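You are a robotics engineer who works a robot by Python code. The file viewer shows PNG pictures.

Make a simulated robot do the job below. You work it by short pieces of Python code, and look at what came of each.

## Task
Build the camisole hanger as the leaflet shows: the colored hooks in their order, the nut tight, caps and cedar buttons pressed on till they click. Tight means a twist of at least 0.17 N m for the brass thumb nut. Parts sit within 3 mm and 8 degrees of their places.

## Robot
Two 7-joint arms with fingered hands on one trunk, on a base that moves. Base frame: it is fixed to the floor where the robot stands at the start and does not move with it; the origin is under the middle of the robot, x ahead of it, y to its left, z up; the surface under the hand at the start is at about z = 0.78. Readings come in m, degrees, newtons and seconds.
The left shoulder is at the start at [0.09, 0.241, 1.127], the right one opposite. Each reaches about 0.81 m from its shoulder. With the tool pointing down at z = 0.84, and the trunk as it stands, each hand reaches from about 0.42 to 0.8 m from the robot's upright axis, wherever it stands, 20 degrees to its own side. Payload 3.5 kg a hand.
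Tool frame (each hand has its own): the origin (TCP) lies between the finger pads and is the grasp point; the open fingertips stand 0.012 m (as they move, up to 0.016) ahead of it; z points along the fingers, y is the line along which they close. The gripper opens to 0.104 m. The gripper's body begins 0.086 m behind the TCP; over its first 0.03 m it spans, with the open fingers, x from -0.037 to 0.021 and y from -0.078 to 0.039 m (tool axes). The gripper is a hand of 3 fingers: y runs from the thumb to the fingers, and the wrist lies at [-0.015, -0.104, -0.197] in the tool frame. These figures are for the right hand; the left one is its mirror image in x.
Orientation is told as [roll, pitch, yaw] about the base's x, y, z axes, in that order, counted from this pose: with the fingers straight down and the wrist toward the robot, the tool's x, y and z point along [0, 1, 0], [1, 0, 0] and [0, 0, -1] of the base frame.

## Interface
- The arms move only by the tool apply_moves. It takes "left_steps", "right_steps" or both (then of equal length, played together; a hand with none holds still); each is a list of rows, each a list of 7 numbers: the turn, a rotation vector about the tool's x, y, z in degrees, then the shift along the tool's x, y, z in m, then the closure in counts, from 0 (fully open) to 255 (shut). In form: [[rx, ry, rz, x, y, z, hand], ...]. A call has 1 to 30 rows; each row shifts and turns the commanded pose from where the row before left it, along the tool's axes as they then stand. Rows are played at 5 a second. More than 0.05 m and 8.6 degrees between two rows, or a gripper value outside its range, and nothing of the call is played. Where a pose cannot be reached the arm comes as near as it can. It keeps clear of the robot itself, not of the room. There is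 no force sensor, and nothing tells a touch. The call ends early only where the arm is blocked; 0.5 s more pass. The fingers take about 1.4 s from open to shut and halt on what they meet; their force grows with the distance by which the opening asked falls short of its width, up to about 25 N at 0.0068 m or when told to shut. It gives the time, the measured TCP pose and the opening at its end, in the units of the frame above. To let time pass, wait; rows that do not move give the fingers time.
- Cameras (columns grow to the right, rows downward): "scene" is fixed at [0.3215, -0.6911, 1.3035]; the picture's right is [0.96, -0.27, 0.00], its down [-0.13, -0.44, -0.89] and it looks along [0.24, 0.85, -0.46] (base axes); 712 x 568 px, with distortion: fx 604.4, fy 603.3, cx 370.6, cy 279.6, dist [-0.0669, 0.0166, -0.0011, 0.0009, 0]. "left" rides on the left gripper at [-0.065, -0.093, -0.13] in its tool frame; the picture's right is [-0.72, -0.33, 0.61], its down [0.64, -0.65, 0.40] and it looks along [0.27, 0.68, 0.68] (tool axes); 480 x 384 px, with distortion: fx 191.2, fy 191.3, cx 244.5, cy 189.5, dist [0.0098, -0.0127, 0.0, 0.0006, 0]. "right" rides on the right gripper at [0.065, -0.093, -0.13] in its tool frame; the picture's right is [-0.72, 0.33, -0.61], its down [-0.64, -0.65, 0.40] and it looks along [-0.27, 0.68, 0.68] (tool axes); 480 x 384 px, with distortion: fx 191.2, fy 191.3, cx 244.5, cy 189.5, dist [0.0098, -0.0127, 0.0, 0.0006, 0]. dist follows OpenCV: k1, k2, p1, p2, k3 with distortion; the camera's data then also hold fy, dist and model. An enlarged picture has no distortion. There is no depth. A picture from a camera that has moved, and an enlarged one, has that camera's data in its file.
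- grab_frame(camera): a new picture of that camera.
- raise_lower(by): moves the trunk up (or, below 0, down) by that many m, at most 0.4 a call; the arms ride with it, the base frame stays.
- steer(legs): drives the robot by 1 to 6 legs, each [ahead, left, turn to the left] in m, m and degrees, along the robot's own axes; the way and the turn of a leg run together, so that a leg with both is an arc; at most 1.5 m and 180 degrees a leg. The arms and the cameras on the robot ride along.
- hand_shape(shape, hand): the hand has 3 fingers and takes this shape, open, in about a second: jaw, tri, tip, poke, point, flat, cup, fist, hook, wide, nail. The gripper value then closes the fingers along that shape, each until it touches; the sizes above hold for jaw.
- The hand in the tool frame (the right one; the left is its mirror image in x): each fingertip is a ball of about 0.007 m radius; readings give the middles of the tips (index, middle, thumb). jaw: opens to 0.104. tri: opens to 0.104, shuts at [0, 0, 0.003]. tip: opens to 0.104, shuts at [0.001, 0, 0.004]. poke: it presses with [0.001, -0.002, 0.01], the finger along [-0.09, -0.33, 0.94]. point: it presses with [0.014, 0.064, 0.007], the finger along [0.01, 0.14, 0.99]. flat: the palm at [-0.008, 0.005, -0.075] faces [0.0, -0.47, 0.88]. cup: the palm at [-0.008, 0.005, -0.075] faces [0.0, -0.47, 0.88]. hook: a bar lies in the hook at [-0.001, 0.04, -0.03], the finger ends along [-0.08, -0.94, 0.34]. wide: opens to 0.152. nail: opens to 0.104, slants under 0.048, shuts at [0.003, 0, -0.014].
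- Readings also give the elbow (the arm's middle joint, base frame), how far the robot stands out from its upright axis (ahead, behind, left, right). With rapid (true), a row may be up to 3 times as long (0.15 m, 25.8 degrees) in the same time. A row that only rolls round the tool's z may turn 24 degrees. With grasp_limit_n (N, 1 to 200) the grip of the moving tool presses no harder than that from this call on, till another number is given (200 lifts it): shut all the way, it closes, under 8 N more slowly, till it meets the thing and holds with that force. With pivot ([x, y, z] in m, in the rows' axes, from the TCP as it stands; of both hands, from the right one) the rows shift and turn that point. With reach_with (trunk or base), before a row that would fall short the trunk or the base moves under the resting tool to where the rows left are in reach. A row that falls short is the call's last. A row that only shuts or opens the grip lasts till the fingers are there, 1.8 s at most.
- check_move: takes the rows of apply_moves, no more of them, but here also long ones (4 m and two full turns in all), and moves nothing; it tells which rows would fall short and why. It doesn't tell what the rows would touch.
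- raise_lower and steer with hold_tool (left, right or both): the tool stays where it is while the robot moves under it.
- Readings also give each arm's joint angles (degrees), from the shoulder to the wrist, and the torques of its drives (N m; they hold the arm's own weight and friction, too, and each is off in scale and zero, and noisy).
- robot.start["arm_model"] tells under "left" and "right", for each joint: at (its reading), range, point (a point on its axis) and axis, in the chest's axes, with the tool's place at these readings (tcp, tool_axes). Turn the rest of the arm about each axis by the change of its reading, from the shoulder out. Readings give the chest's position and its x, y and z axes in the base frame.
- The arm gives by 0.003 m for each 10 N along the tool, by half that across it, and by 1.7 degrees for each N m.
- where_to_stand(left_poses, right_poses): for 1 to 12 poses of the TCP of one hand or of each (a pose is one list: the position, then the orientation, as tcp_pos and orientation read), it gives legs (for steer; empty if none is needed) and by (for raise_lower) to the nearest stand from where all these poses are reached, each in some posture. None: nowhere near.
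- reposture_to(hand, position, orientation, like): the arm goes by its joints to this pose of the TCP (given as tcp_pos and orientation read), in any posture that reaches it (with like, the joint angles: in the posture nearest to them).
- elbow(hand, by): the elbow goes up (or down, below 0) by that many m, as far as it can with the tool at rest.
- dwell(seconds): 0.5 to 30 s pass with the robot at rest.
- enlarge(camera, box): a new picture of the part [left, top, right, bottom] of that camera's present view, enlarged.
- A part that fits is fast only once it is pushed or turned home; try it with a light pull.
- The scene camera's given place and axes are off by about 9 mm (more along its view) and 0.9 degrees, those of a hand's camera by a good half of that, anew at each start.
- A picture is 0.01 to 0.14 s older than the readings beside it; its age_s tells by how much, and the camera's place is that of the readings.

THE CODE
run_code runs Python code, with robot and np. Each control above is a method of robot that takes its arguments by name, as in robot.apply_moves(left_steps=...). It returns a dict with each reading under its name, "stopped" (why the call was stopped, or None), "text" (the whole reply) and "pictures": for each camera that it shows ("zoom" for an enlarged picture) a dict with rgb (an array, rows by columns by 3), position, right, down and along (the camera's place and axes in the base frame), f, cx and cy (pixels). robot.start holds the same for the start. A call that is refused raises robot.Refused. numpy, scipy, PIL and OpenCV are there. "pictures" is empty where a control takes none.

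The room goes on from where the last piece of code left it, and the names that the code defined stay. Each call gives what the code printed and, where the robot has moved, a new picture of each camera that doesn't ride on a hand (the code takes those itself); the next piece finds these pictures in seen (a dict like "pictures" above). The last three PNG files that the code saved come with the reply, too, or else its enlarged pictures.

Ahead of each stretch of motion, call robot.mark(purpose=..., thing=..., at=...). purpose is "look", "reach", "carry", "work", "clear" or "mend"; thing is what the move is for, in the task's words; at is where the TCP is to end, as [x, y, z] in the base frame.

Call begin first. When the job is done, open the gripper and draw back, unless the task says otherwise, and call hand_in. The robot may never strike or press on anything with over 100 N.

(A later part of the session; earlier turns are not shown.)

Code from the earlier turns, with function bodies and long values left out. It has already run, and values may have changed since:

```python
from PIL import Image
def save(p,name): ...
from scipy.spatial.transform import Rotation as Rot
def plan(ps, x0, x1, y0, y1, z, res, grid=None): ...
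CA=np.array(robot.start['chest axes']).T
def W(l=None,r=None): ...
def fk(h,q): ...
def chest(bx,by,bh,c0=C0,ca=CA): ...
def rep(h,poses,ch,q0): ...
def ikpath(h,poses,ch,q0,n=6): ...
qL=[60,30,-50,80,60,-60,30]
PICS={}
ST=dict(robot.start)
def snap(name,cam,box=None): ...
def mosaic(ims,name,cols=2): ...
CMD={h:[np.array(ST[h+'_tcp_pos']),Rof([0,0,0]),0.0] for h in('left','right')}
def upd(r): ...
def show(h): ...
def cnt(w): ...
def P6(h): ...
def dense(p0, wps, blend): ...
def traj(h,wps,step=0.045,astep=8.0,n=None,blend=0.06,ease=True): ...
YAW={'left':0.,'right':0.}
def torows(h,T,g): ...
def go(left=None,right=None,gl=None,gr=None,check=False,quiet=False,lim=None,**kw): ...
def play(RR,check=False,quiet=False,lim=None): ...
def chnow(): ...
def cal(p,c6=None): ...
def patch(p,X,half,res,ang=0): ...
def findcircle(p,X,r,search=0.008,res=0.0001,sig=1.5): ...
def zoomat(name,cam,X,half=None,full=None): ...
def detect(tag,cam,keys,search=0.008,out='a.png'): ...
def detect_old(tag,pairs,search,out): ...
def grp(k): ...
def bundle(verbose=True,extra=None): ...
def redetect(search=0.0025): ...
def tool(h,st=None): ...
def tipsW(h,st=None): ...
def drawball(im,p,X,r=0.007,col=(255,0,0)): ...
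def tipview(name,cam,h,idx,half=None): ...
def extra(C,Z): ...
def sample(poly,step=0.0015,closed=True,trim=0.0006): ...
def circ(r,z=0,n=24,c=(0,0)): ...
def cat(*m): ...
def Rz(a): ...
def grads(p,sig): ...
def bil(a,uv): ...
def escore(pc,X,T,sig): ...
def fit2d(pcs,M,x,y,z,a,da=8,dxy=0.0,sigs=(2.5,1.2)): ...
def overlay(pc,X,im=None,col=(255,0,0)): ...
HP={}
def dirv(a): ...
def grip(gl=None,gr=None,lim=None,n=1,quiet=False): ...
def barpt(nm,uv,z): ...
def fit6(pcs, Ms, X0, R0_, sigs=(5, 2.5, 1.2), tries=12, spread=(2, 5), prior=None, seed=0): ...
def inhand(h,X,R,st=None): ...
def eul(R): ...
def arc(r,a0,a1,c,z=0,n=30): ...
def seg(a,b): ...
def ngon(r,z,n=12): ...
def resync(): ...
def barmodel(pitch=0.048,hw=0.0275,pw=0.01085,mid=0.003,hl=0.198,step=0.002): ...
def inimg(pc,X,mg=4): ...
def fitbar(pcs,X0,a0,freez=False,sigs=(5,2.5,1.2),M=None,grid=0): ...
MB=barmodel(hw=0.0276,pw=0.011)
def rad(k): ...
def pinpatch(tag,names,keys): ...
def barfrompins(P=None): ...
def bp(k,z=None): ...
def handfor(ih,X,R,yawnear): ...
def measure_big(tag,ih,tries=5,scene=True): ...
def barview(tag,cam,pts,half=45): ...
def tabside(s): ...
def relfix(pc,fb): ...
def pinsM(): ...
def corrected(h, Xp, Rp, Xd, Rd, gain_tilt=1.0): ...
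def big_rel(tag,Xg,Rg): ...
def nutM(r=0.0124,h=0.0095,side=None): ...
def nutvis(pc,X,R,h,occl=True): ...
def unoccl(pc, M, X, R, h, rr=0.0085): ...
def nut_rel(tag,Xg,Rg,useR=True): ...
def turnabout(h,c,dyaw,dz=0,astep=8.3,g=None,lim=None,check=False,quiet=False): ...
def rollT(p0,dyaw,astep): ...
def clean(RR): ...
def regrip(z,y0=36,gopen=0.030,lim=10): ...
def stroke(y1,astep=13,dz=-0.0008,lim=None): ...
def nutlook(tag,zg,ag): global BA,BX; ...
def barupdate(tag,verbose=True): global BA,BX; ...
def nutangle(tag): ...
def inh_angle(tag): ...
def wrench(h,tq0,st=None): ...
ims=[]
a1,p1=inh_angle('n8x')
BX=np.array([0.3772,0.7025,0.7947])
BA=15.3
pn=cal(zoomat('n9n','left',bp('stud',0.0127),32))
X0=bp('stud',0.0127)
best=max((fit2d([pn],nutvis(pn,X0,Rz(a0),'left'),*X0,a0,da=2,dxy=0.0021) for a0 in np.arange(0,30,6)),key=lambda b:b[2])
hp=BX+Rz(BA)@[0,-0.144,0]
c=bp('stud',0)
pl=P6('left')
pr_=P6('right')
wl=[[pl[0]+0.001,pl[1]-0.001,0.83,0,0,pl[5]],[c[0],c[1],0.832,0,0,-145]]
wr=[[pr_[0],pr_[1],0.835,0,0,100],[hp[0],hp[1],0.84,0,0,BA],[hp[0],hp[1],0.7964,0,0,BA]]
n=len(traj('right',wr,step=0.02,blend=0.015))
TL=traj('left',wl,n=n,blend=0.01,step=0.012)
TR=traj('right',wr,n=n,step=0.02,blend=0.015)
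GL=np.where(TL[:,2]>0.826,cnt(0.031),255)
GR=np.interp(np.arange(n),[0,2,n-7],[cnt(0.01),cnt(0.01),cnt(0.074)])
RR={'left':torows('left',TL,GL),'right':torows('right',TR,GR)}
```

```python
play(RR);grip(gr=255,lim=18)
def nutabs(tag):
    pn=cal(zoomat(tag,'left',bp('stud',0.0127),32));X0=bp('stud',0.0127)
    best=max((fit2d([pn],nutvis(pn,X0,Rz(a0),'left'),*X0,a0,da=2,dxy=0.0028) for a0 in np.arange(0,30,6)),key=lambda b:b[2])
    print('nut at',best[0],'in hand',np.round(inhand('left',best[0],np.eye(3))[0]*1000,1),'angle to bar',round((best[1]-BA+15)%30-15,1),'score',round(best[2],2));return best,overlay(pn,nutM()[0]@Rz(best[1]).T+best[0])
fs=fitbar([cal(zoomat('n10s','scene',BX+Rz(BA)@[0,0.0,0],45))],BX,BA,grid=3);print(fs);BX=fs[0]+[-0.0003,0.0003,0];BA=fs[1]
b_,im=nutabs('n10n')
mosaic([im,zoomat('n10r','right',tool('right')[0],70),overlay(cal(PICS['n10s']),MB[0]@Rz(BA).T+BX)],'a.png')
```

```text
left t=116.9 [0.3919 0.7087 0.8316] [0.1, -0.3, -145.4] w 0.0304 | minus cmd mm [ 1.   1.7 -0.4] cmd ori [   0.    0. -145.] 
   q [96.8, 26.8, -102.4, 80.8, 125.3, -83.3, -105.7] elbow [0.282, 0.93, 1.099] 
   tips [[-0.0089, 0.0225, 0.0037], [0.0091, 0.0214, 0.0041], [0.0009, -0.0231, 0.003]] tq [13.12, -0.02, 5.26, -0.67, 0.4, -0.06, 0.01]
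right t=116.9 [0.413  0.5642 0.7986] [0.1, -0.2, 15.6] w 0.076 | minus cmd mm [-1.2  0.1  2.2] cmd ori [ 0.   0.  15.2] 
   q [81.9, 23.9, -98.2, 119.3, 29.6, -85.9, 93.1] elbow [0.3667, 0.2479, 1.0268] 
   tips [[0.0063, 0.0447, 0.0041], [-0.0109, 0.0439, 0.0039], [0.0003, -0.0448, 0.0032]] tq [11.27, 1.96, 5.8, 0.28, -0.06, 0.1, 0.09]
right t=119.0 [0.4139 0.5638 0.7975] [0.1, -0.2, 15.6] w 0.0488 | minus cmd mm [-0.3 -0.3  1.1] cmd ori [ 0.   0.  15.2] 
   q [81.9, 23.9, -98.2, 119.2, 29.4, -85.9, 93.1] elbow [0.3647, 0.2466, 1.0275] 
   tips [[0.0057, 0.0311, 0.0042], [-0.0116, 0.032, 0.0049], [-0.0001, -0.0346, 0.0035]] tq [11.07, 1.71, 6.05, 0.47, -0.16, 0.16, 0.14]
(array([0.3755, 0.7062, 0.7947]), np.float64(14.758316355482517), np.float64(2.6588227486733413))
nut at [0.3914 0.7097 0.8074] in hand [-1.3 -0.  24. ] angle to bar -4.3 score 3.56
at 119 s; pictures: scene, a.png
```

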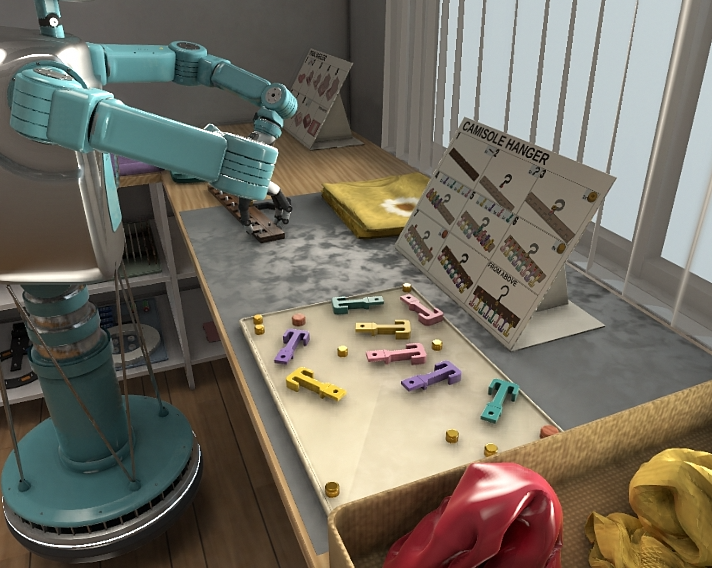

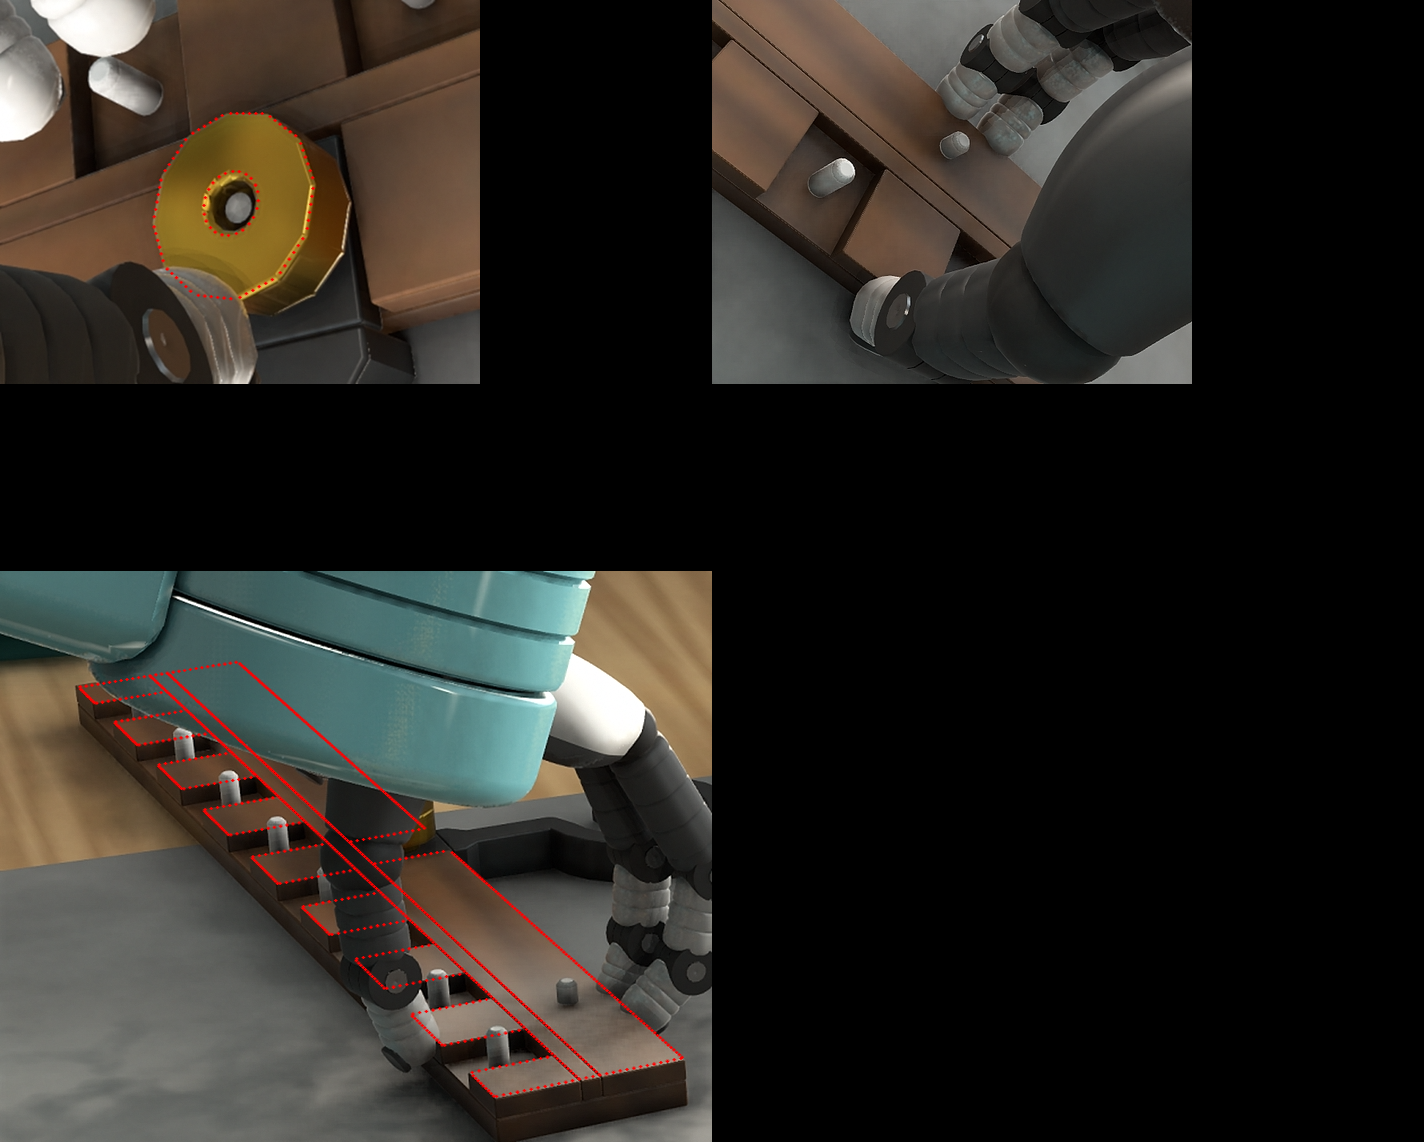

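```python
robot.mark(purpose='work',thing='brass thumb nut',at=[0.391,0.709,0.808])
p=P6('left');p[5]=YAW['left'];p[:3]+=CMD['left'][1]@[-0.0026,-0.0008,0];p[2]=0.8083
go(left=[p],step=0.012);tqfree=np.array(ST['left_joint torques'])
grip(gl=255,lim=25);b_,im=nutabs('n11');ims=[im]
for y1 in(-157,-167,-177):
    stroke(y1,astep=5,dz=0);b_,im=nutabs('n11_%d'%-y1);ims.append(im)
    if inhand('left',b_[0],np.eye(3))[0][0]<-0.003: break
mosaic(ims,'a.png')
```

```text
left t=120.2 [0.3916 0.7107 0.8075] [0.0, -0.3, -145.2] w 0.0304 | minus cmd mm [ 1.5  1.1 -0.8] cmd ori [   0.    0. -145.] 
   q [94.1, 26.5, -102.7, 79.1, 123.5, -82.1, -107.4] elbow [0.2802, 0.9275, 1.0885] 
   tips [[-0.0089, 0.0225, 0.0037], [0.0091, 0.0214, 0.0041], [0.0009, -0.0231, 0.003]] tq [13.14, 0.12, 4.96, 0.03, 0.44, -0.07, 0.02]
left t=121.5 [0.3913 0.7109 0.8071] [0.1, -0.1, -145.2] w 0.0171 | minus cmd mm [ 1.2  1.3 -1.2] cmd ori [   0.    0. -145.] 
   q [94.0, 26.4, -102.7, 79.1, 123.5, -82.1, -107.5] elbow [0.2788, 0.9278, 1.0851] 
   tips [[-0.0091, 0.0159, 0.0032], [0.0099, 0.0138, 0.003], [0.0002, -0.0163, 0.0022]] tq [14.27, 0.59, 5.48, -0.16, 0.54, -0.1, 0.03]
nut at [0.3895 0.7091 0.8074] in hand [ 0.5  2.5 -0.3] angle to bar -4.9 score 3.03
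left t=122.8 [0.3915 0.7105 0.8072] [0.2, -0.3, -157.0] w 0.016 | minus cmd mm [ 1.4  0.9 -1.1] cmd ori [   0.    0. -157.] 
   q [93.8, 22.6, -102.4, 75.8, 121.6, -88.7, -116.2] elbow [0.2901, 0.9139, 1.0846] 
   tips [[-0.0091, 0.0159, 0.0032], [0.0105, 0.013, 0.0027], [-0.0032, -0.0161, 0.0028]] tq [13.88, 1.1, 4.25, -0.69, 0.07, -0.84, 0.0]
nut at [0.3918 0.7118 0.8074] in hand [-1.1 -0.8 -0.2] angle to bar -4.6 score 3.29
left t=123.9 [0.3916 0.7103 0.8074] [0.3, -0.2, -166.4] w 0.0155 | minus cmd mm [ 1.5  0.7 -0.9] cmd ori [   0.    0. -167.] 
   q [94.7, 19.7, -104.0, 74.1, 120.5, -92.3, -123.3] elbow [0.2947, 0.8989, 1.0896] 
   tips [[-0.0083, 0.0164, 0.0036], [0.0099, 0.0122, 0.0033], [-0.0036, -0.0154, 0.0029]] tq [13.23, 1.06, 3.72, -0.94, -0.1, -1.17, -0.12]
nut at [0.3911 0.712  0.8074] in hand [-1.8  0.1 -0. ] angle to bar -7.7 score 3.33
left t=125.4 [0.3898 0.7084 0.807 ] [0.1, -0.2, -177.1] w 0.0093 | minus cmd mm [-0.3 -1.2 -1.3] cmd ori [   0.    0. -177.] 
   q [94.8, 17.2, -104.4, 73.8, 117.5, -96.4, -130.3] elbow [0.3015, 0.8854, 1.0899] 
   tips [[-0.0066, 0.0023, -0.0009], [0.0074, 0.0109, 0.0033], [0.0069, 0.0037, -0.004]] tq [14.78, 0.61, 4.97, -1.04, -0.14, -0.05, -0.06]
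nut at [0.3888 0.7127 0.8074] in hand [-4.3  0.8 -0.4] angle to bar 12.5 score 1.18
at 125 s; pictures: scene, a.png
```

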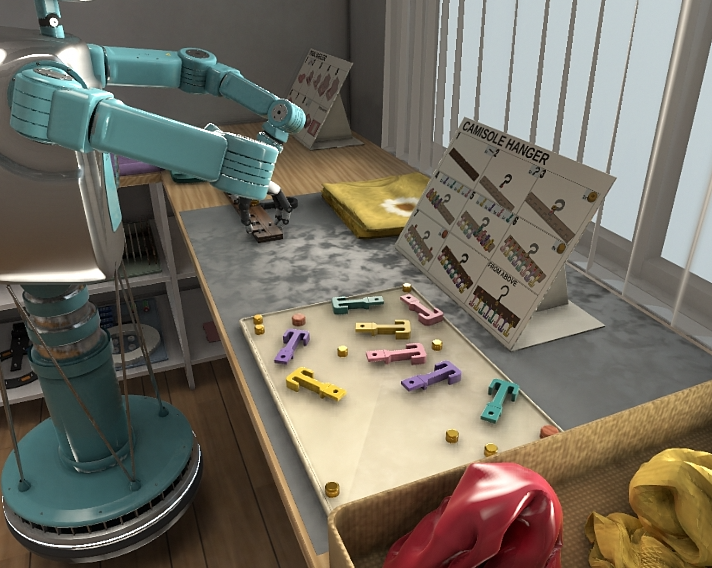

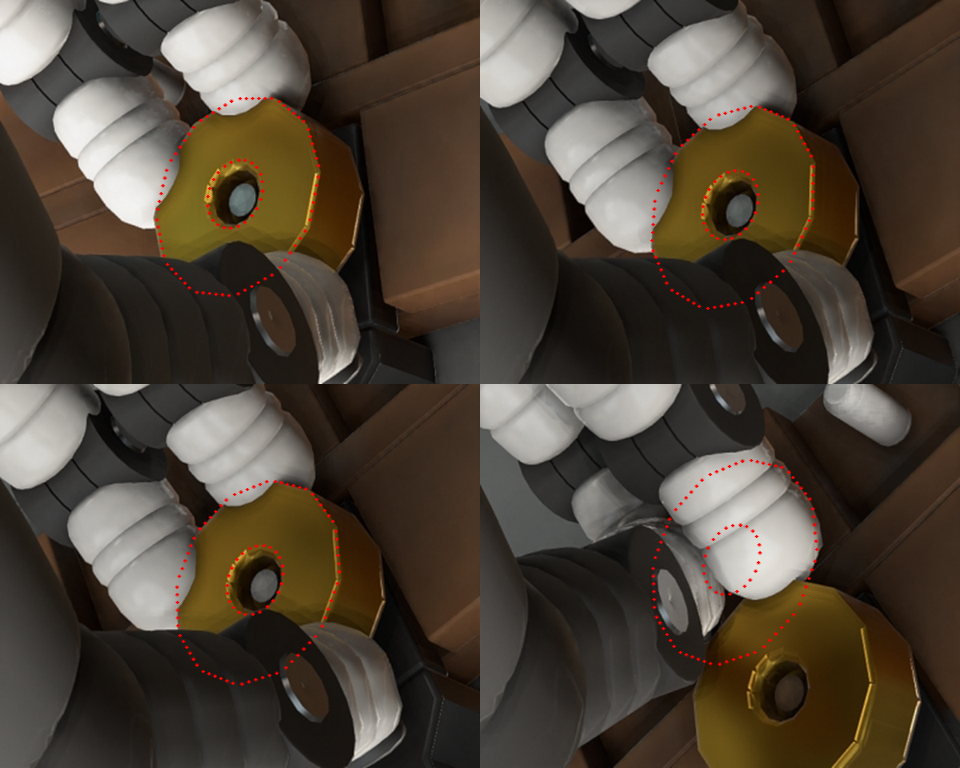

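```python
show('right')
full=cal(snap('_f','left'));pb=[cal(p) for p in [zoomat('n12b%d'%i,'left',BX+Rz(BA)@np.array(q),45,full) for i,q in enumerate([(-0.005,0.03,0),(-0.005,0.08,0)])] if p]
ps=cal(zoomat('n12s','scene',BX,45))
fs=max((fitbar([ps],BX+[dx,dy,0],BA+da,grid=1) for dx,dy,da in[(0,0,0),(-0.003,0.006,1),(0,0.012,0),(-0.006,0.012,2),(0.003,0.008,-1),(0.005,0.012,-2)]),key=lambda f:f[2]);print('scene',fs)
fb=fitbar(pb,fs[0],fs[1],freez=True,grid=2);print('left',fb);BX=fs[0]+[-0.0003,0.0003,0];BA=(fs[1]+fb[1])/2
b_,im=nutabs('n12n');mosaic([im,overlay(pb[0],MB[0]@Rz(fb[1]).T+fb[0]),overlay(ps,MB[0]@Rz(BA).T+BX)],'a.png')
# gravity model of the wrist from unloaded readings
free=['l1','l2','l3n','l4','l5n','l6h','l8h','n10n','n9n','n11']
def wristrows(st):
    c,ca=chnow();x,Rt,P,A=fk('left',st['left_joint angles']);g=CA.T@np.array([0,0,-9.81]);w=P[5]
    return np.array([[-(A[j]@np.cross(Rt[:,k],g)) for k in range(3)] for j in(4,5,6)]),A[4:],x-w,-g/9.81
Aa=[];bb=[]
for n in free:
    st=PICS[n]['st'];G,_,_,_=wristrows(st);Aa.append(np.hstack([G,np.eye(3)]));bb.append(st['left_joint torques'][4:])
Aa=np.vstack(Aa);bb=np.concatenate(bb);th=np.linalg.lstsq(np.vstack([Aa,np.diag([.1,.1,.1,.3,.3,.3])]),np.r_[bb,np.zeros(6)],rcond=None)[0];print(th,np.round((bb-Aa@th).reshape(-1,3),2).T)
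for n in free+['l12h','n2h','n4b','n5b','n6_39','n7b','n8_71','n11_157','n11_167']:
    st=PICS[n]['st'];G,A,r,up=wristrows(st);d=np.array(st['left_joint torques'][4:])-np.hstack([G,np.eye(3)])@th
    M=np.linalg.solve(A,d);w=np.linalg.solve(A.T,r/(r@up));print(n,'twist %.3f'%(M@r/(r@up)),np.round(w,2))
```

```text
right t=125.4 [0.4146 0.5636 0.797 ] [-0.2, 0.1, 14.9] w 0.0478 | minus cmd mm [ 0.4 -0.5  0.6] cmd ori [ 0.   0.  15.2] 
   q [82.0, 23.6, -98.1, 118.9, 29.8, -86.6, 93.2] elbow [0.3661, 0.2497, 1.0315] 
   tips [[0.0057, 0.0311, 0.0042], [-0.011, 0.03, 0.0045], [0.0041, -0.0345, 0.0032]] tq [10.37, 0.71, 5.41, 0.88, 0.42, 0.34, -0.19]
scene (array([0.3803, 0.7083, 0.7947]), np.float64(12.103228970183581), np.float64(1.1869704904522576))
left (array([0.3785, 0.7099, 0.7968]), np.float64(12.349176971566719), np.float64(0.8105485937102627))
nut at [0.3937 0.7121 0.8074] in hand [-3.5 -4.  -0.4] angle to bar -11.2 score 1.3
[-0.0093  0.0576 -0.3197 -0.0869  0.019  -0.0556] [[ 0.04 -0.07  0.1  -0.06  0.03 -0.02  0.07  0.08 -0.3   0.12]
 [ 0.01  0.17  0.03  0.03  0.14 -0.02 -0.04  0.07 -0.5   0.12]
 [-0.02  0.02 -0.07  0.01  0.02 -0.04 -0.01  0.01  0.03  0.03]]
l1 twist -0.025 [-0.08 -0.18  1.13]
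l2 twist 0.031 [-0.22 -0.07  1.24]
l3n twist -0.095 [-0.14 -0.15  1.17]
l4 twist 0.014 [-0.13 -0.15  1.17]
l5n twist -0.001 [-0.15 -0.15  1.19]
l6h twist -0.053 [ 0.19 -0.09  1.21]
l8h twist 0.011 [ 0.18 -0.09  1.19]
n10n twist 0.026 [-0.03  0.19  1.12]
n9n twist 0.039 [-0.21  0.12  1.26]
n11 twist 0.054 [-0.02  0.19  1.12]
l12h twist -0.096 [0.06 0.19 1.15]
n2h twist -0.057 [0.14 0.14 1.15]
n4b twist -0.019 [0.14 0.14 1.15]
n5b twist 0.036 [0.14 0.14 1.15]
n6_39 twist -0.075 [-0.08 -0.19  1.18]
n7b twist -0.023 [-0.39 -0.11  1.47]
n8_71 twist -0.272 [-0.41 -0.    1.49]
n11_157 twist -0.118 [0.01 0.2  1.12]
n11_167 twist -0.317 [0.03 0.19 1.12]
at 125 s; pictures: a.png
```

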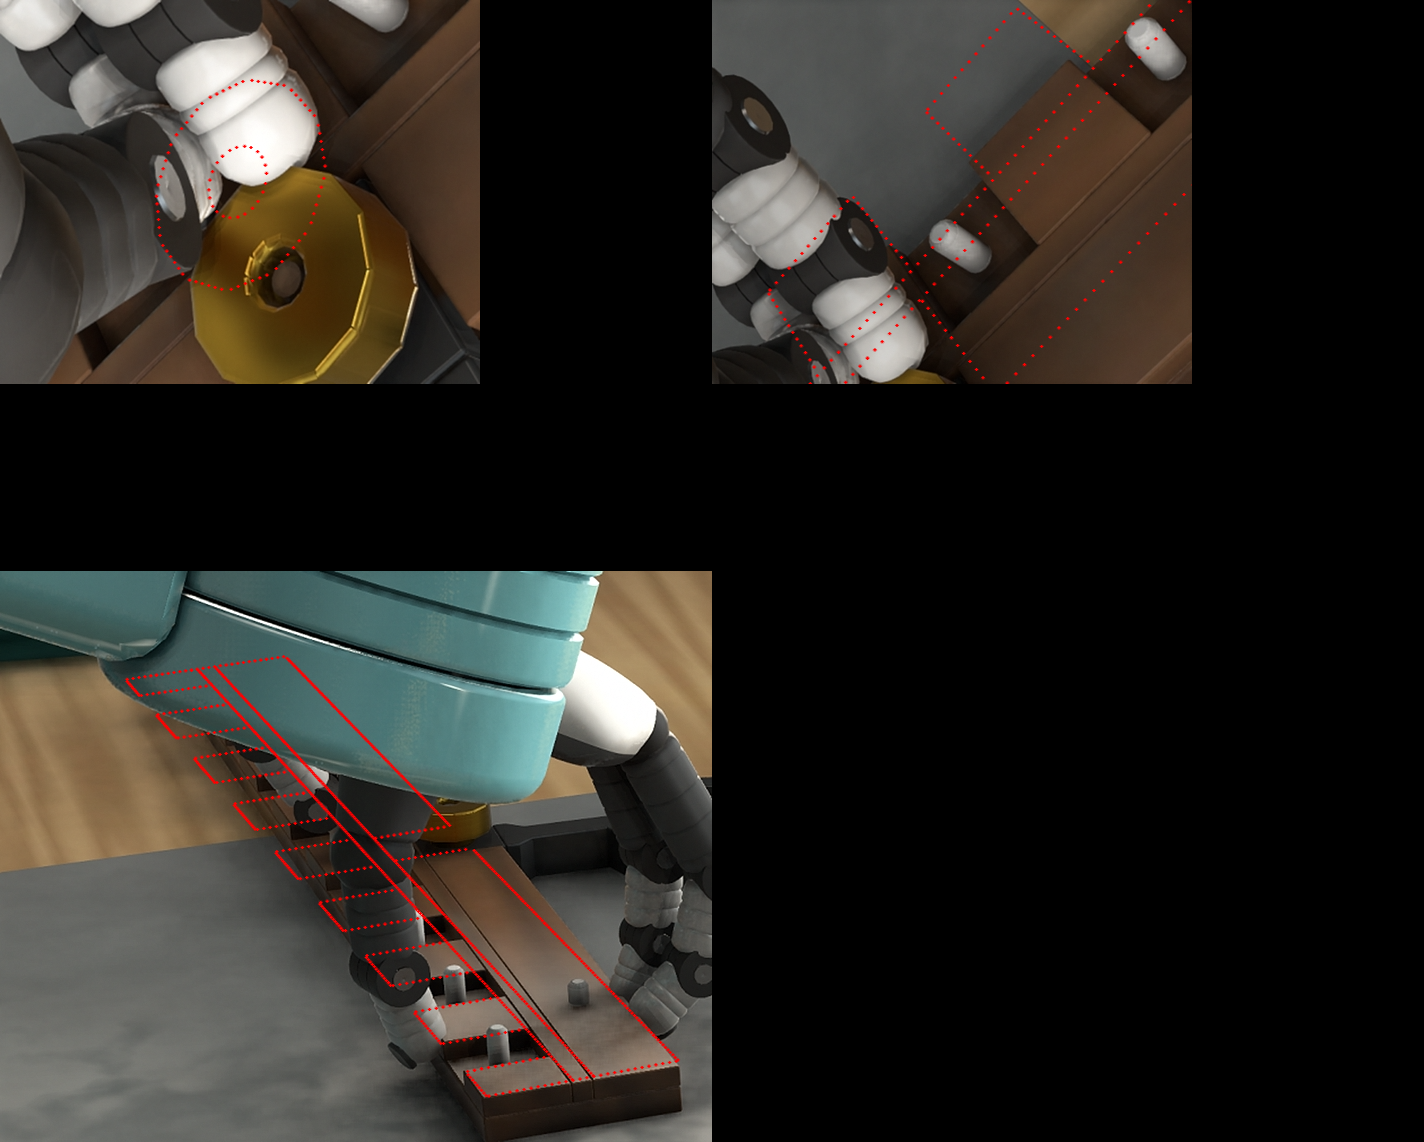

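```python
robot.mark(purpose='clear',thing='brass thumb nut and bar',at=[0.39,0.709,0.86])
pl=P6('left');pl[5]=YAW['left']
go(left=[[pl[0]-0.002,pl[1]-0.001,0.835,0,0,pl[5]]],step=0.012,quiet=True)
grip(gl=cnt(0.03),gr=cnt(0.074),lim=10)
ch=chnow();Rb=Rz(8);b0=np.array([-0.036,0.538,0])
for rel,yw in(([0.17,-0.47,0.90],-40),([0.15,-0.50,0.88],-70),([0.12,-0.48,0.86],-20),([0.17,-0.47,0.90],10)):
    w=b0+Rb@rel;rep('right',[[0.414,0.5,0.9,0,0,10],[*w,0,0,yw+8]],ch,ST['right_joint angles'])
    go(right=[[0.414,0.564,0.86,0,0,15],[0.36,0.35,0.92,0,0,5],[*w,0,0,yw+8]],check=True)
ps=cal(zoomat('n13s','scene',BX,45));save(ps,'a.png')
```

```text
left t=128.0 [0.3885 0.7094 0.8345] [0.1, 0.1, -177.0] w 0.0295 | minus cmd mm [ 0.4  0.8 -0.5] cmd ori [   0.    0. -177.] 
   q [97.9, 18.0, -104.2, 76.1, 119.9, -97.5, -128.6] elbow [0.3006, 0.8887, 1.1075] 
   tips [[-0.0088, 0.022, 0.0039], [0.0092, 0.0218, 0.0039], [0.0002, -0.0232, 0.0034]] tq [13.83, 0.38, 4.83, -0.68, 0.33, -0.36, -0.01]
right t=128.0 [0.4136 0.565  0.7971] [-0.1, 0.1, 15.5] w 0.0744 | minus cmd mm [-0.6  0.9  0.7] cmd ori [ 0.   0.  15.2] 
   q [81.9, 23.6, -98.2, 118.9, 29.8, -86.2, 92.9] elbow [0.3661, 0.2515, 1.0305] 
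   tips [[0.0065, 0.0441, 0.0035], [-0.0107, 0.0439, 0.0039], [-0.001, -0.0452, 0.0032]] tq [10.89, 1.68, 5.85, -0.05, -0.09, 0.13, 0.11]
[ 0.414  0.5    0.9    0.     0.    10.   ] [ 104.   35. -100.  134.   49.  -88.  100.] err 0.000 marg 10 [0.37 0.2  1.14]
[  0.198   0.096   0.9     0.      0.    -32.   ] [ 30. 147. -96. 144. -50. -21. 172.] err 0.053 marg 0 [0.03 0.11 1.35]
15 rows right hand would fall short: row 5, 6, 7, 8, 9, 10, 11, 12, 13, 14, 15 (row 5: joint 4 at its end (1 is at the shoulder); short by 0.012 m and 0.0 degrees; the last pose is in reach with the trunk moved by 0.15 m; with reach_with the robot looks for a place from which the rows are in reach)
right fingertips at the last pose, as now bent (base frame): [[0.239, 0.078, 0.897], [0.23, 0.063, 0.897], [0.16, 0.119, 0.898]]
[ 0.414  0.5    0.9    0.     0.    10.   ] [ 104.   35. -100.  134.   49.  -88.  100.] err 0.000 marg 10 [0.37 0.2  1.14]
[  0.182   0.064   0.88    0.      0.    -62.   ] [  71.  146. -100.  144.   42.  -46.   94.] err 0.056 marg 0 [-0.09  0.09  1.24]
17 rows right hand would fall short: row 5, 6, 7, 8, 9, 10, 11, 12, 13, 15 (row 5: joint 4 at its end (1 is at the shoulder); short by 0.008 m and 0.0 degrees; the last pose is in reach with the trunk moved by 0.15 m; with reach_with the robot looks for a place from which the rows are in reach)
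right fingertips at the last pose, as now bent (base frame): [[0.209, 0.027, 0.877], [0.194, 0.019, 0.877], [0.161, 0.102, 0.878]]
[ 0.414  0.5    0.9    0.     0.    10.   ] [ 104.   35. -100.  134.   49.  -88.  100.] err 0.000 marg 10 [0.37 0.2  1.14]
[  0.15    0.079   0.86    0.      0.    -12.   ] [  25.  141. -113.  144.  -82.  -39.  172.] err 0.000 marg 0 [0.05 0.09 1.34]
16 rows right hand would fall short: row 5, 6, 7, 8, 9, 10, 11, 12, 13, 14, 15, 16 (row 5: joint 4 at its end (1 is at the shoulder); short by 0.012 m and 0.0 degrees; another posture of the arm reaches the last pose; with reach_with the robot looks for a place from which the rows are in reach)
right fingertips at the last pose, as now bent (base frame): [[0.195, 0.075, 0.857], [0.191, 0.059, 0.857], [0.106, 0.087, 0.858]]
[ 0.414  0.5    0.9    0.     0.    10.   ] [ 104.   35. -100.  134.   49.  -88.  100.] err 0.000 marg 10 [0.37 0.2  1.14]
[ 0.198  0.096  0.9    0.     0.    18.   ] [ 55. 147. -97. 136. 164. -18. -88.] err 0.020 marg 0 [-0.06  0.1   1.3 ]
15 rows right hand would fall short: row 5, 6, 7, 8, 9, 10, 11, 12, 13, 14, 15 (row 5: joint 4 at its end (1 is at the shoulder); short by 0.012 m and 0.0 degrees; another posture of the arm reaches the last pose; with reach_with the robot looks for a place from which the rows are in reach)
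right fingertips at the last pose, as now bent (base frame): [[0.239, 0.115, 0.897], [0.244, 0.099, 0.897], [0.156, 0.081, 0.898]]
at 128 s; pictures: scene, a.png
```

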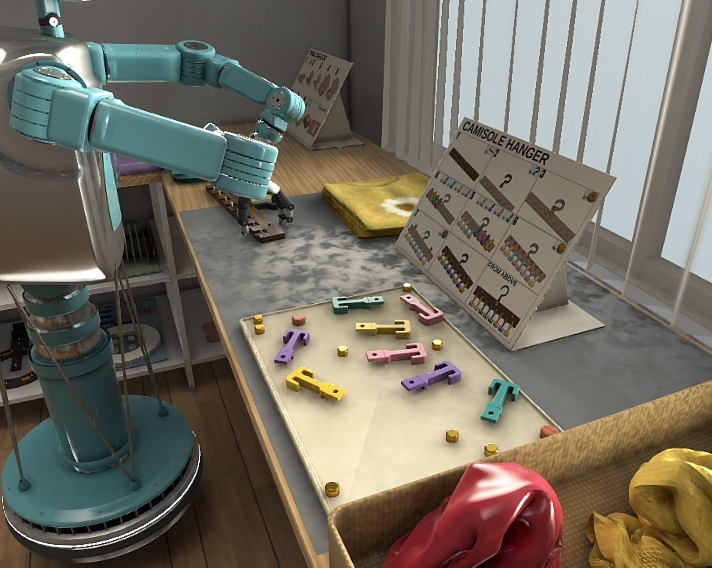

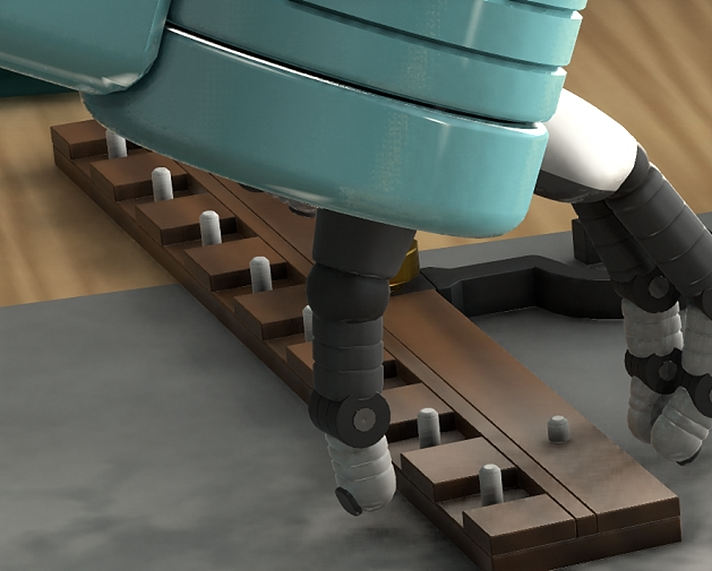

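```python
def relw(x,y,z,yw,r=0,p=0): return [*(b0+Rb@[x,y,z]),r,p,yw+8]
for end in (relw(0.17,-0.43,0.64,-25),relw(0.15,-0.42,0.60,-10)):
    wr=[[0.414,0.564,0.86,0,0,15],relw(0.46,-0.26,0.88,-10),relw(0.33,-0.52,0.87,-35),relw(0.19,-0.53,0.76,-35),end]
    rep('right',wr,ch,ST['right_joint angles']);go(right=wr,check=True)
for n in ['r1','r2']:
    pass
Image.fromarray(np.hstack([plan([cal(PICS[n])],-0.3,0.9,-1.3,0.1,0.0,0.003,0.2) for n in('r1','r2')])).save('a.png')
mosaic([PICS['r2'],robot.start['pictures']['scene'] if False else PICS['r1'],PICS['r4']],'b.png')
```

```text
[ 0.414  0.564  0.86   0.     0.    15.   ] [  96.   23. -100.  124.   43.  -87.   98.] err 0.000 marg 20 [0.38 0.25 1.1 ]
[ 0.456  0.345  0.88   0.     0.    -2.   ] [ 88.  65. -87. 136.  43. -82.  84.] err 0.000 marg 8 [0.27 0.07 1.09]
[  0.363   0.069   0.87    0.      0.    -27.   ] [ 61. 118. -78. 135.  42. -45.  82.] err 0.000 marg 9 [0.04 0.02 1.21]
[  0.226   0.04    0.76    0.      0.    -27.   ] [  58.  121. -117.  131.  -24.  -34.  129.] err 0.000 marg 13 [0.02 0.02 1.21]
[  0.192   0.136   0.64    0.      0.    -17.   ] [ -4.  85. -78. 123. -42. -62. 143.] err 0.000 marg 21 [0.12 0.01 1.08]
22 rows every row is in reach
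right fingertips at the last pose, as now bent (base frame): [[0.237, 0.128, 0.637], [0.232, 0.112, 0.637], [0.15, 0.147, 0.638]]
[ 0.414  0.564  0.86   0.     0.    15.   ] [  96.   23. -100.  124.   43.  -87.   98.] err 0.000 marg 20 [0.38 0.25 1.1 ]
[ 0.456  0.345  0.88   0.     0.    -2.   ] [ 88.  65. -87. 136.  43. -82.  84.] err 0.000 marg 8 [0.27 0.07 1.09]
[  0.363   0.069   0.87    0.      0.    -27.   ] [ 61. 118. -78. 135.  42. -45.  82.] err 0.000 marg 9 [0.04 0.02 1.21]
[  0.226   0.04    0.76    0.      0.    -27.   ] [  58.  121. -117.  131.  -24.  -34.  129.] err 0.000 marg 13 [0.02 0.02 1.21]
[ 0.171  0.143  0.6    0.     0.    -2.   ] [-10.  80. -75. 111. -57. -54. 141.] err 0.000 marg 31 [0.1  0.01 1.05]
23 rows every row is in reach
right fingertips at the last pose, as now bent (base frame): [[0.216, 0.147, 0.597], [0.215, 0.13, 0.597], [0.127, 0.143, 0.598]]
at 128 s; pictures: scene, a.png, b.png
```

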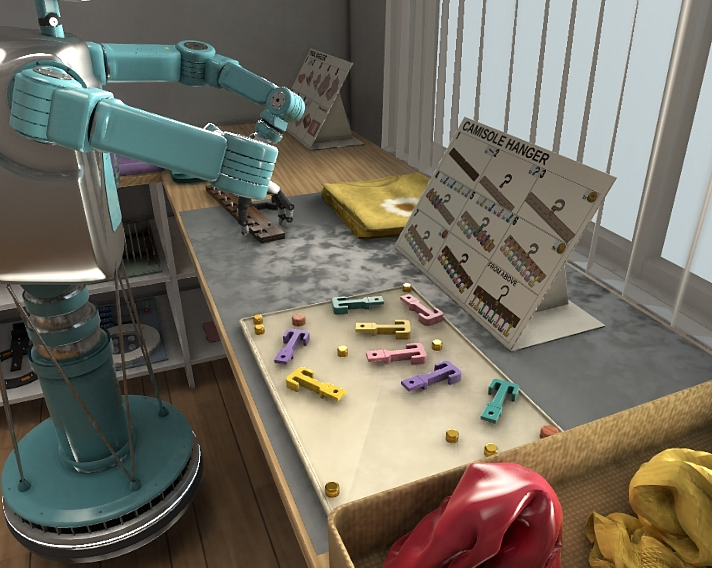

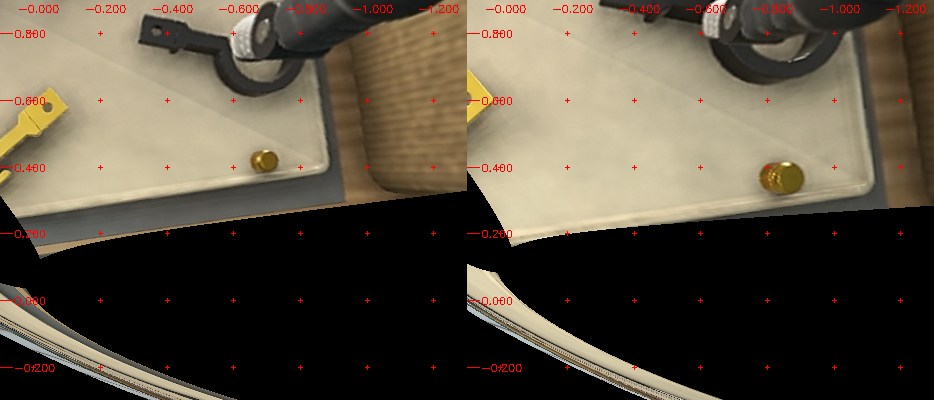

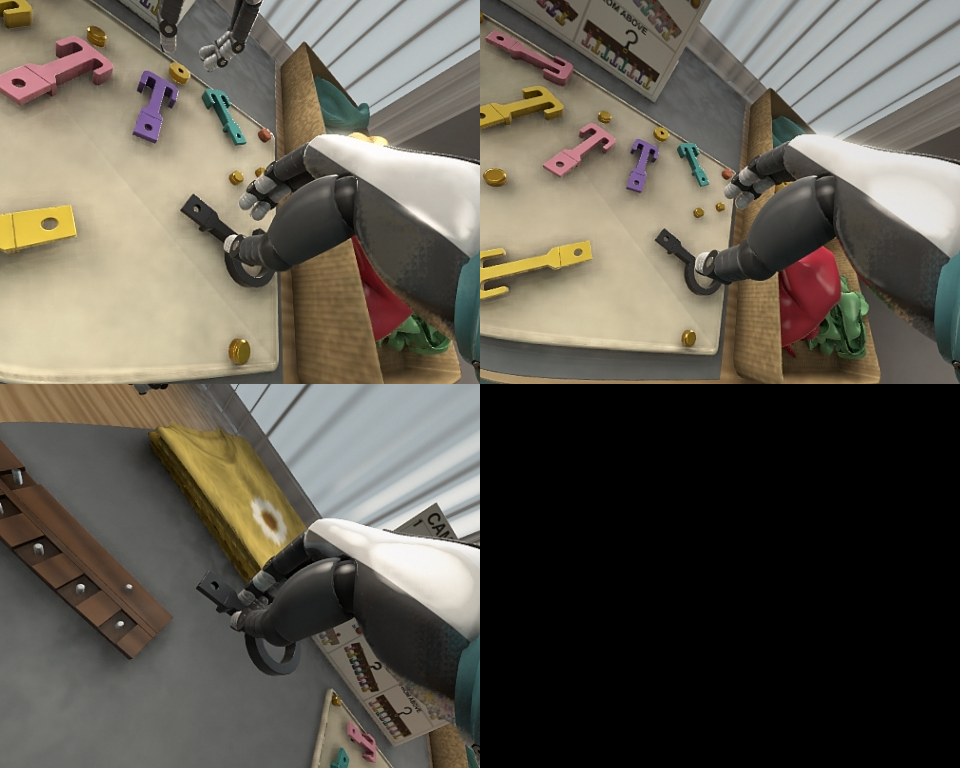

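```python
fs=fitbar([cal(PICS['n13s'])],np.array([0.3755,0.7062,0.7947]),14.8,grid=4);print(fs);BX=fs[0]+[-0.0003,0.0003,0];BA=fs[1]
UG=-0.041
def pickpose(k,rev=False):
    X,a=HP[k];y=a+90+(180 if rev else 0);y=(y+180)%360-180;g=X+UG*dirv(a);return [g[0],g[1],0.802,0,0,y]
def placepose(i,rev=False):
    g=bp('p%d'%i,0)+UG*dirv(BA);return [g[0],g[1],0.795,0,0,BA+90-(180 if rev else 0)]
PLAN=[('pink2',1,False),('yel1',2,False),('teal1',3,False),('pur2',4,False),('teal2',5,False),('pink1',6,True),('pur1',7,False),('yel2',8,False)]
seq=[]
for k,i,rv in PLAN: seq+=[pickpose(k,rv),placepose(i,rv)]
for b in [(0.02,0.0,-12),(0.0,0.03,-15),(0.03,0.03,-5),(0.0,0.0,-5)]:
    o=ikpath('left',seq,chest(*b),qL,n=5);print(b,[(round(m),round(q[3]),round(e*1000)) for q,e,m,el in o])
print(W(seq[:12]));print(W(seq[4:]))
```

```text
(array([0.3731, 0.7051, 0.7947]), np.float64(15.703603291591994), np.float64(2.871707298898954))
(0.02, 0.0, -12) [(50, 89, 0), (33, 42, 0), (3, 87, 0), (41, 64, 0), (4, 107, 0), (37, 79, 0), (0, 144, 15), (34, 91, 0), (36, 67, 0), (33, 101, 0), (31, 103, 0), (33, 49, 0), (0, 97, 46), (24, 117, 0), (5, 114, 0), (22, 122, 0)]
(0.0, 0.03, -15) [(50, 85, 0), (31, 53, 0), (2, 83, 0), (38, 71, 0), (4, 103, 0), (34, 85, 0), (0, 144, 1), (32, 96, 0), (33, 59, 0), (32, 105, 0), (31, 99, 0), (39, 58, 0), (0, 95, 53), (20, 119, 0), (8, 108, 0), (20, 124, 0)]
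(0.03, 0.03, -5) [(46, 80, 0), (46, 63, 0), (42, 79, 0), (41, 78, 0), (4, 98, 0), (39, 90, 0), (3, 141, 0), (39, 100, 0), (17, 48, 0), (35, 109, 0), (31, 95, 0), (20, 66, 0), (37, 74, 0), (23, 121, 0), (11, 102, 0), (19, 125, 0)]
(0.0, 0.0, -5) [(47, 73, 0), (40, 42, 0), (39, 70, 0), (49, 63, 0), (12, 94, 0), (46, 78, 0), (6, 138, 0), (44, 89, 0), (18, 42, 0), (44, 98, 0), (35, 89, 0), (14, 47, 0), (38, 68, 0), (32, 112, 0), (14, 104, 0), (22, 116, 0)]
legs: [[0.15, -0.15, 0.0], [0.0, 0.0, -90.0]]
by: 0.0
legs: [[-0.075, -0.45, 0.0], [0.0, 0.0, -15.0]]
by: -0.2
at 128 s; pictures: scene
```

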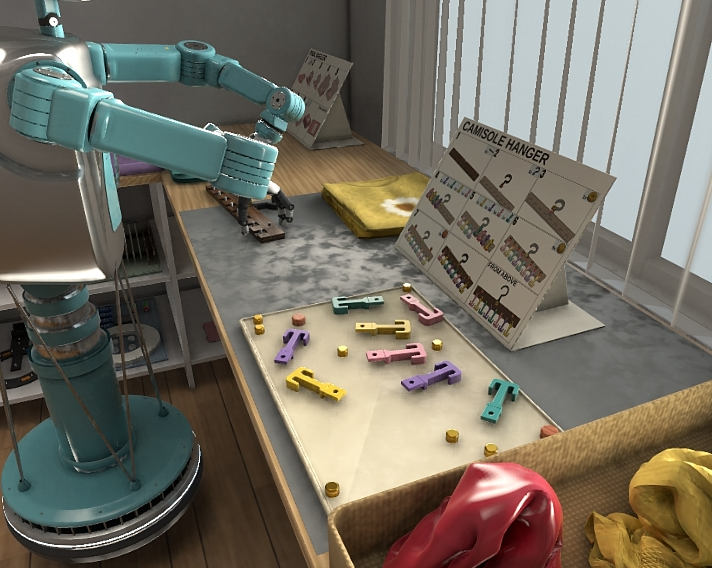

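```python
pk=pickpose('pink2')
robot.mark(purpose='reach',thing='pink hook (first from the left)',at=[float(v) for v in pk[:3]])
r=upd(robot.hand_shape(shape='tip',hand='left'));CMD['left'][2]=0;print(ST['left_fingertips'],ST['left_grip_width'])
pl=P6('left');pl[5]=YAW['left']
wr=[[0.414,0.564,0.86,0,0,15],relw(0.46,-0.26,0.885,-10),relw(0.31,-0.52,0.885,-35),relw(0.18,-0.53,0.77,-35),relw(0.15,-0.42,0.60,-10)]
wl=[[0.41,0.72,0.875,0,0,-160],[0.50,0.69,0.885,0,0,-81]]
go(left=wl,right=wr,check=True)
go(left=wl,right=wr,gl=cnt(0.03),gr=cnt(0.04),blend=0.05)
a=[tipview('tl5','left','left',[0,2],60),snap('r9','right'),zoomat('s9','scene',tool('left')[0]+[0,0,0.02],35)];mosaic(a,'a.png')
print(ST['stands out'])
```

```text
[[-0.0021, 0.0579, 0.0037], [0.0091, -0.0048, -0.0437], [-0.0014, -0.0583, 0.0016]] 0.0912
23 rows every row is in reach
left fingertips at the last pose, as now bent (base frame): [[0.509, 0.633, 0.882], [0.509, 0.697, 0.93], [0.491, 0.749, 0.882]]
right fingertips at the last pose, as now bent (base frame): [[0.216, 0.147, 0.597], [0.216, 0.13, 0.597], [0.127, 0.143, 0.598]]
left t=131.7 [0.4381 0.7114 0.8762] [-0.1, 0.2, -135.8] w 0.0731 | minus cmd mm [-61.9  21.4  -8.8] cmd ori [  0.   0. -81.] 
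   q [100.3, 24.2, -99.3, 70.3, 129.1, -87.2, -101.9] elbow [0.2891, 0.9182, 1.1194] 
   tips [[-0.0001, 0.0433, 0.0048], [0.008, -0.004, -0.0468], [0.0002, -0.0444, 0.0035]] tq [13.99, 0.34, 5.09, -0.97, 0.54, -0.17, -0.07]
right t=131.7 [0.4119 0.2336 0.8865] [-0.1, 0.0, -11.7] w 0.0588 | minus cmd mm [240.9  90.6 286.5] cmd ori [ 0.  0. -2.] 
   q [87.1, 90.6, -87.5, 143.9, 44.0, -74.5, 80.9] elbow [0.153, 0.0109, 1.1198] 
   tips [[0.0059, 0.0355, 0.0044], [-0.0111, 0.0365, 0.0042], [0.0002, -0.0368, 0.0031]] tq [4.84, 3.21, 5.13, -1.27, -0.04, 0.17, 0.12]
[0.648, 0.24, 0.409, 0.607]
at 132 s; pictures: scene, a.png
```

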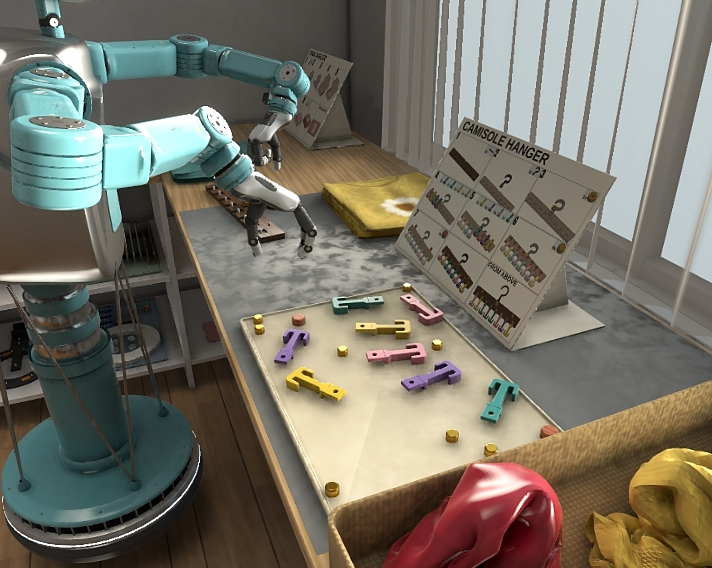

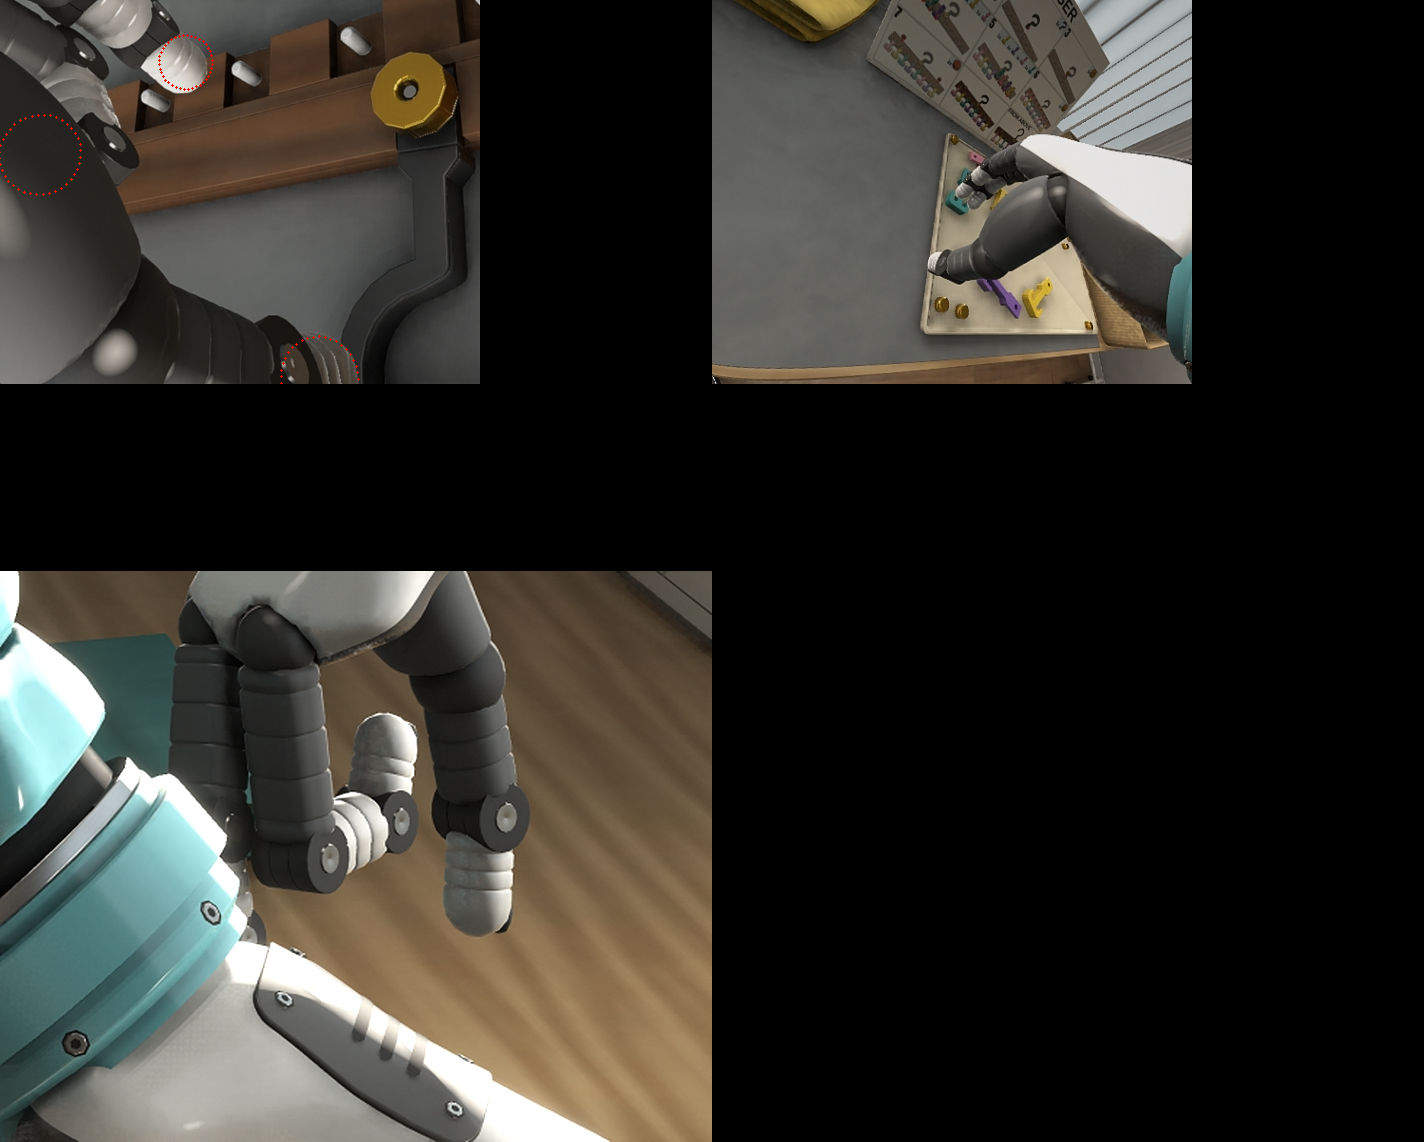

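```python
resync();YAW['left']=-135.8;YAW['right']=-11.7;CMD['left'][2]=cnt(0.073);CMD['right'][2]=cnt(0.059)
class Short(Exception): pass
def play(RR,check=False,quiet=False,lim=None):
    n=len(next(iter(RR.values()))[0])
    if check:
        t=robot.check_move(**{h+'_steps':v[0][:30] for h,v in RR.items()})['text'];ok='every row is in reach' in t
        if not(ok and quiet): print(n,'rows',t.split('\n')[0])
        return ok
    for i in range(0,n,30):
        ex={'grasp_limit_n':lim} if lim else {}
        r=upd(robot.apply_moves(**{h+'_steps':v[0][i:i+30] for h,v in RR.items()},**ex))
        if r.get('stopped'): break
    old={h:list(CMD[h]) for h in RR}
    for h,v in RR.items(): CMD[h]=v[1];YAW[h]=v[2]
    bad=r.get('stopped') or any(np.linalg.norm(np.array(ST[h+'_tcp_pos'])-CMD[h][0])>0.012 or Rot.from_matrix(tool(h)[1].T@CMD[h][1]).magnitude()>0.08 for h in RR)
    if bad:
        print(r['text']);resync();raise Short()
    if not quiet:
        for h in RR: show(h)
    return r
def safego(**kw):
    lim=kw.pop('lim',None);q=kw.pop('quiet',False)
    if not go(check=True,quiet=True,**kw): raise Short('not in reach')
    return go(lim=lim,quiet=q,**kw)
wr=[relw(0.38,-0.47,0.885,-25),relw(0.31,-0.56,0.87,-35),relw(0.18,-0.56,0.76,-35),relw(0.15,-0.42,0.60,-10)]
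safego(left=[[0.50,0.69,0.885,0,0,-81]],right=wr,gl=cnt(0.03),gr=cnt(0.04))
a=[tipview('tl5','left','left',[0,2],60),snap('r9','right'),zoomat('s9','scene',tool('left')[0]+[0,0,0.02],35)];mosaic(a,'a.png')
print(ST['stands out'],ST['robot x, y, heading'])
```

```text
left t=137.7 [0.4997 0.6891 0.8853] [-0.1, -0.2, -81.2] w 0.0296 | minus cmd mm [-0.3 -0.9  0.3] cmd ori [  0.   0. -81.] 
   q [104.9, 30.7, -104.9, 79.6, 125.8, -52.2, -54.4] elbow [0.2736, 0.9512, 1.1391] 
   tips [[-0.0008, 0.016, 0.0023], [0.0092, -0.0043, -0.0506], [-0.0011, -0.0175, 0.0017]] tq [14.08, 0.21, 5.56, -0.85, 0.37, 0.45, -0.08]
right t=137.7 [0.1723 0.1455 0.6007] [0.2, -0.1, -2.1] w 0.0392 | minus cmd mm [1.3 2.5 0.7] cmd ori [ 0.  0. -2.] 
   q [32.4, 78.5, -121.9, 112.0, -54.4, -61.0, 147.0] elbow [0.1417, 0.0219, 1.0428] 
   tips [[0.0061, 0.0273, 0.0044], [-0.011, 0.027, 0.0046], [0.0009, -0.0286, 0.0026]] tq [-0.09, 10.15, -0.46, 0.47, 0.28, -0.32, 0.07]
[0.62, 0.24, 0.443, 0.599] [-0.0333, 0.5304, 7.9]
at 138 s; pictures: scene, a.png
```

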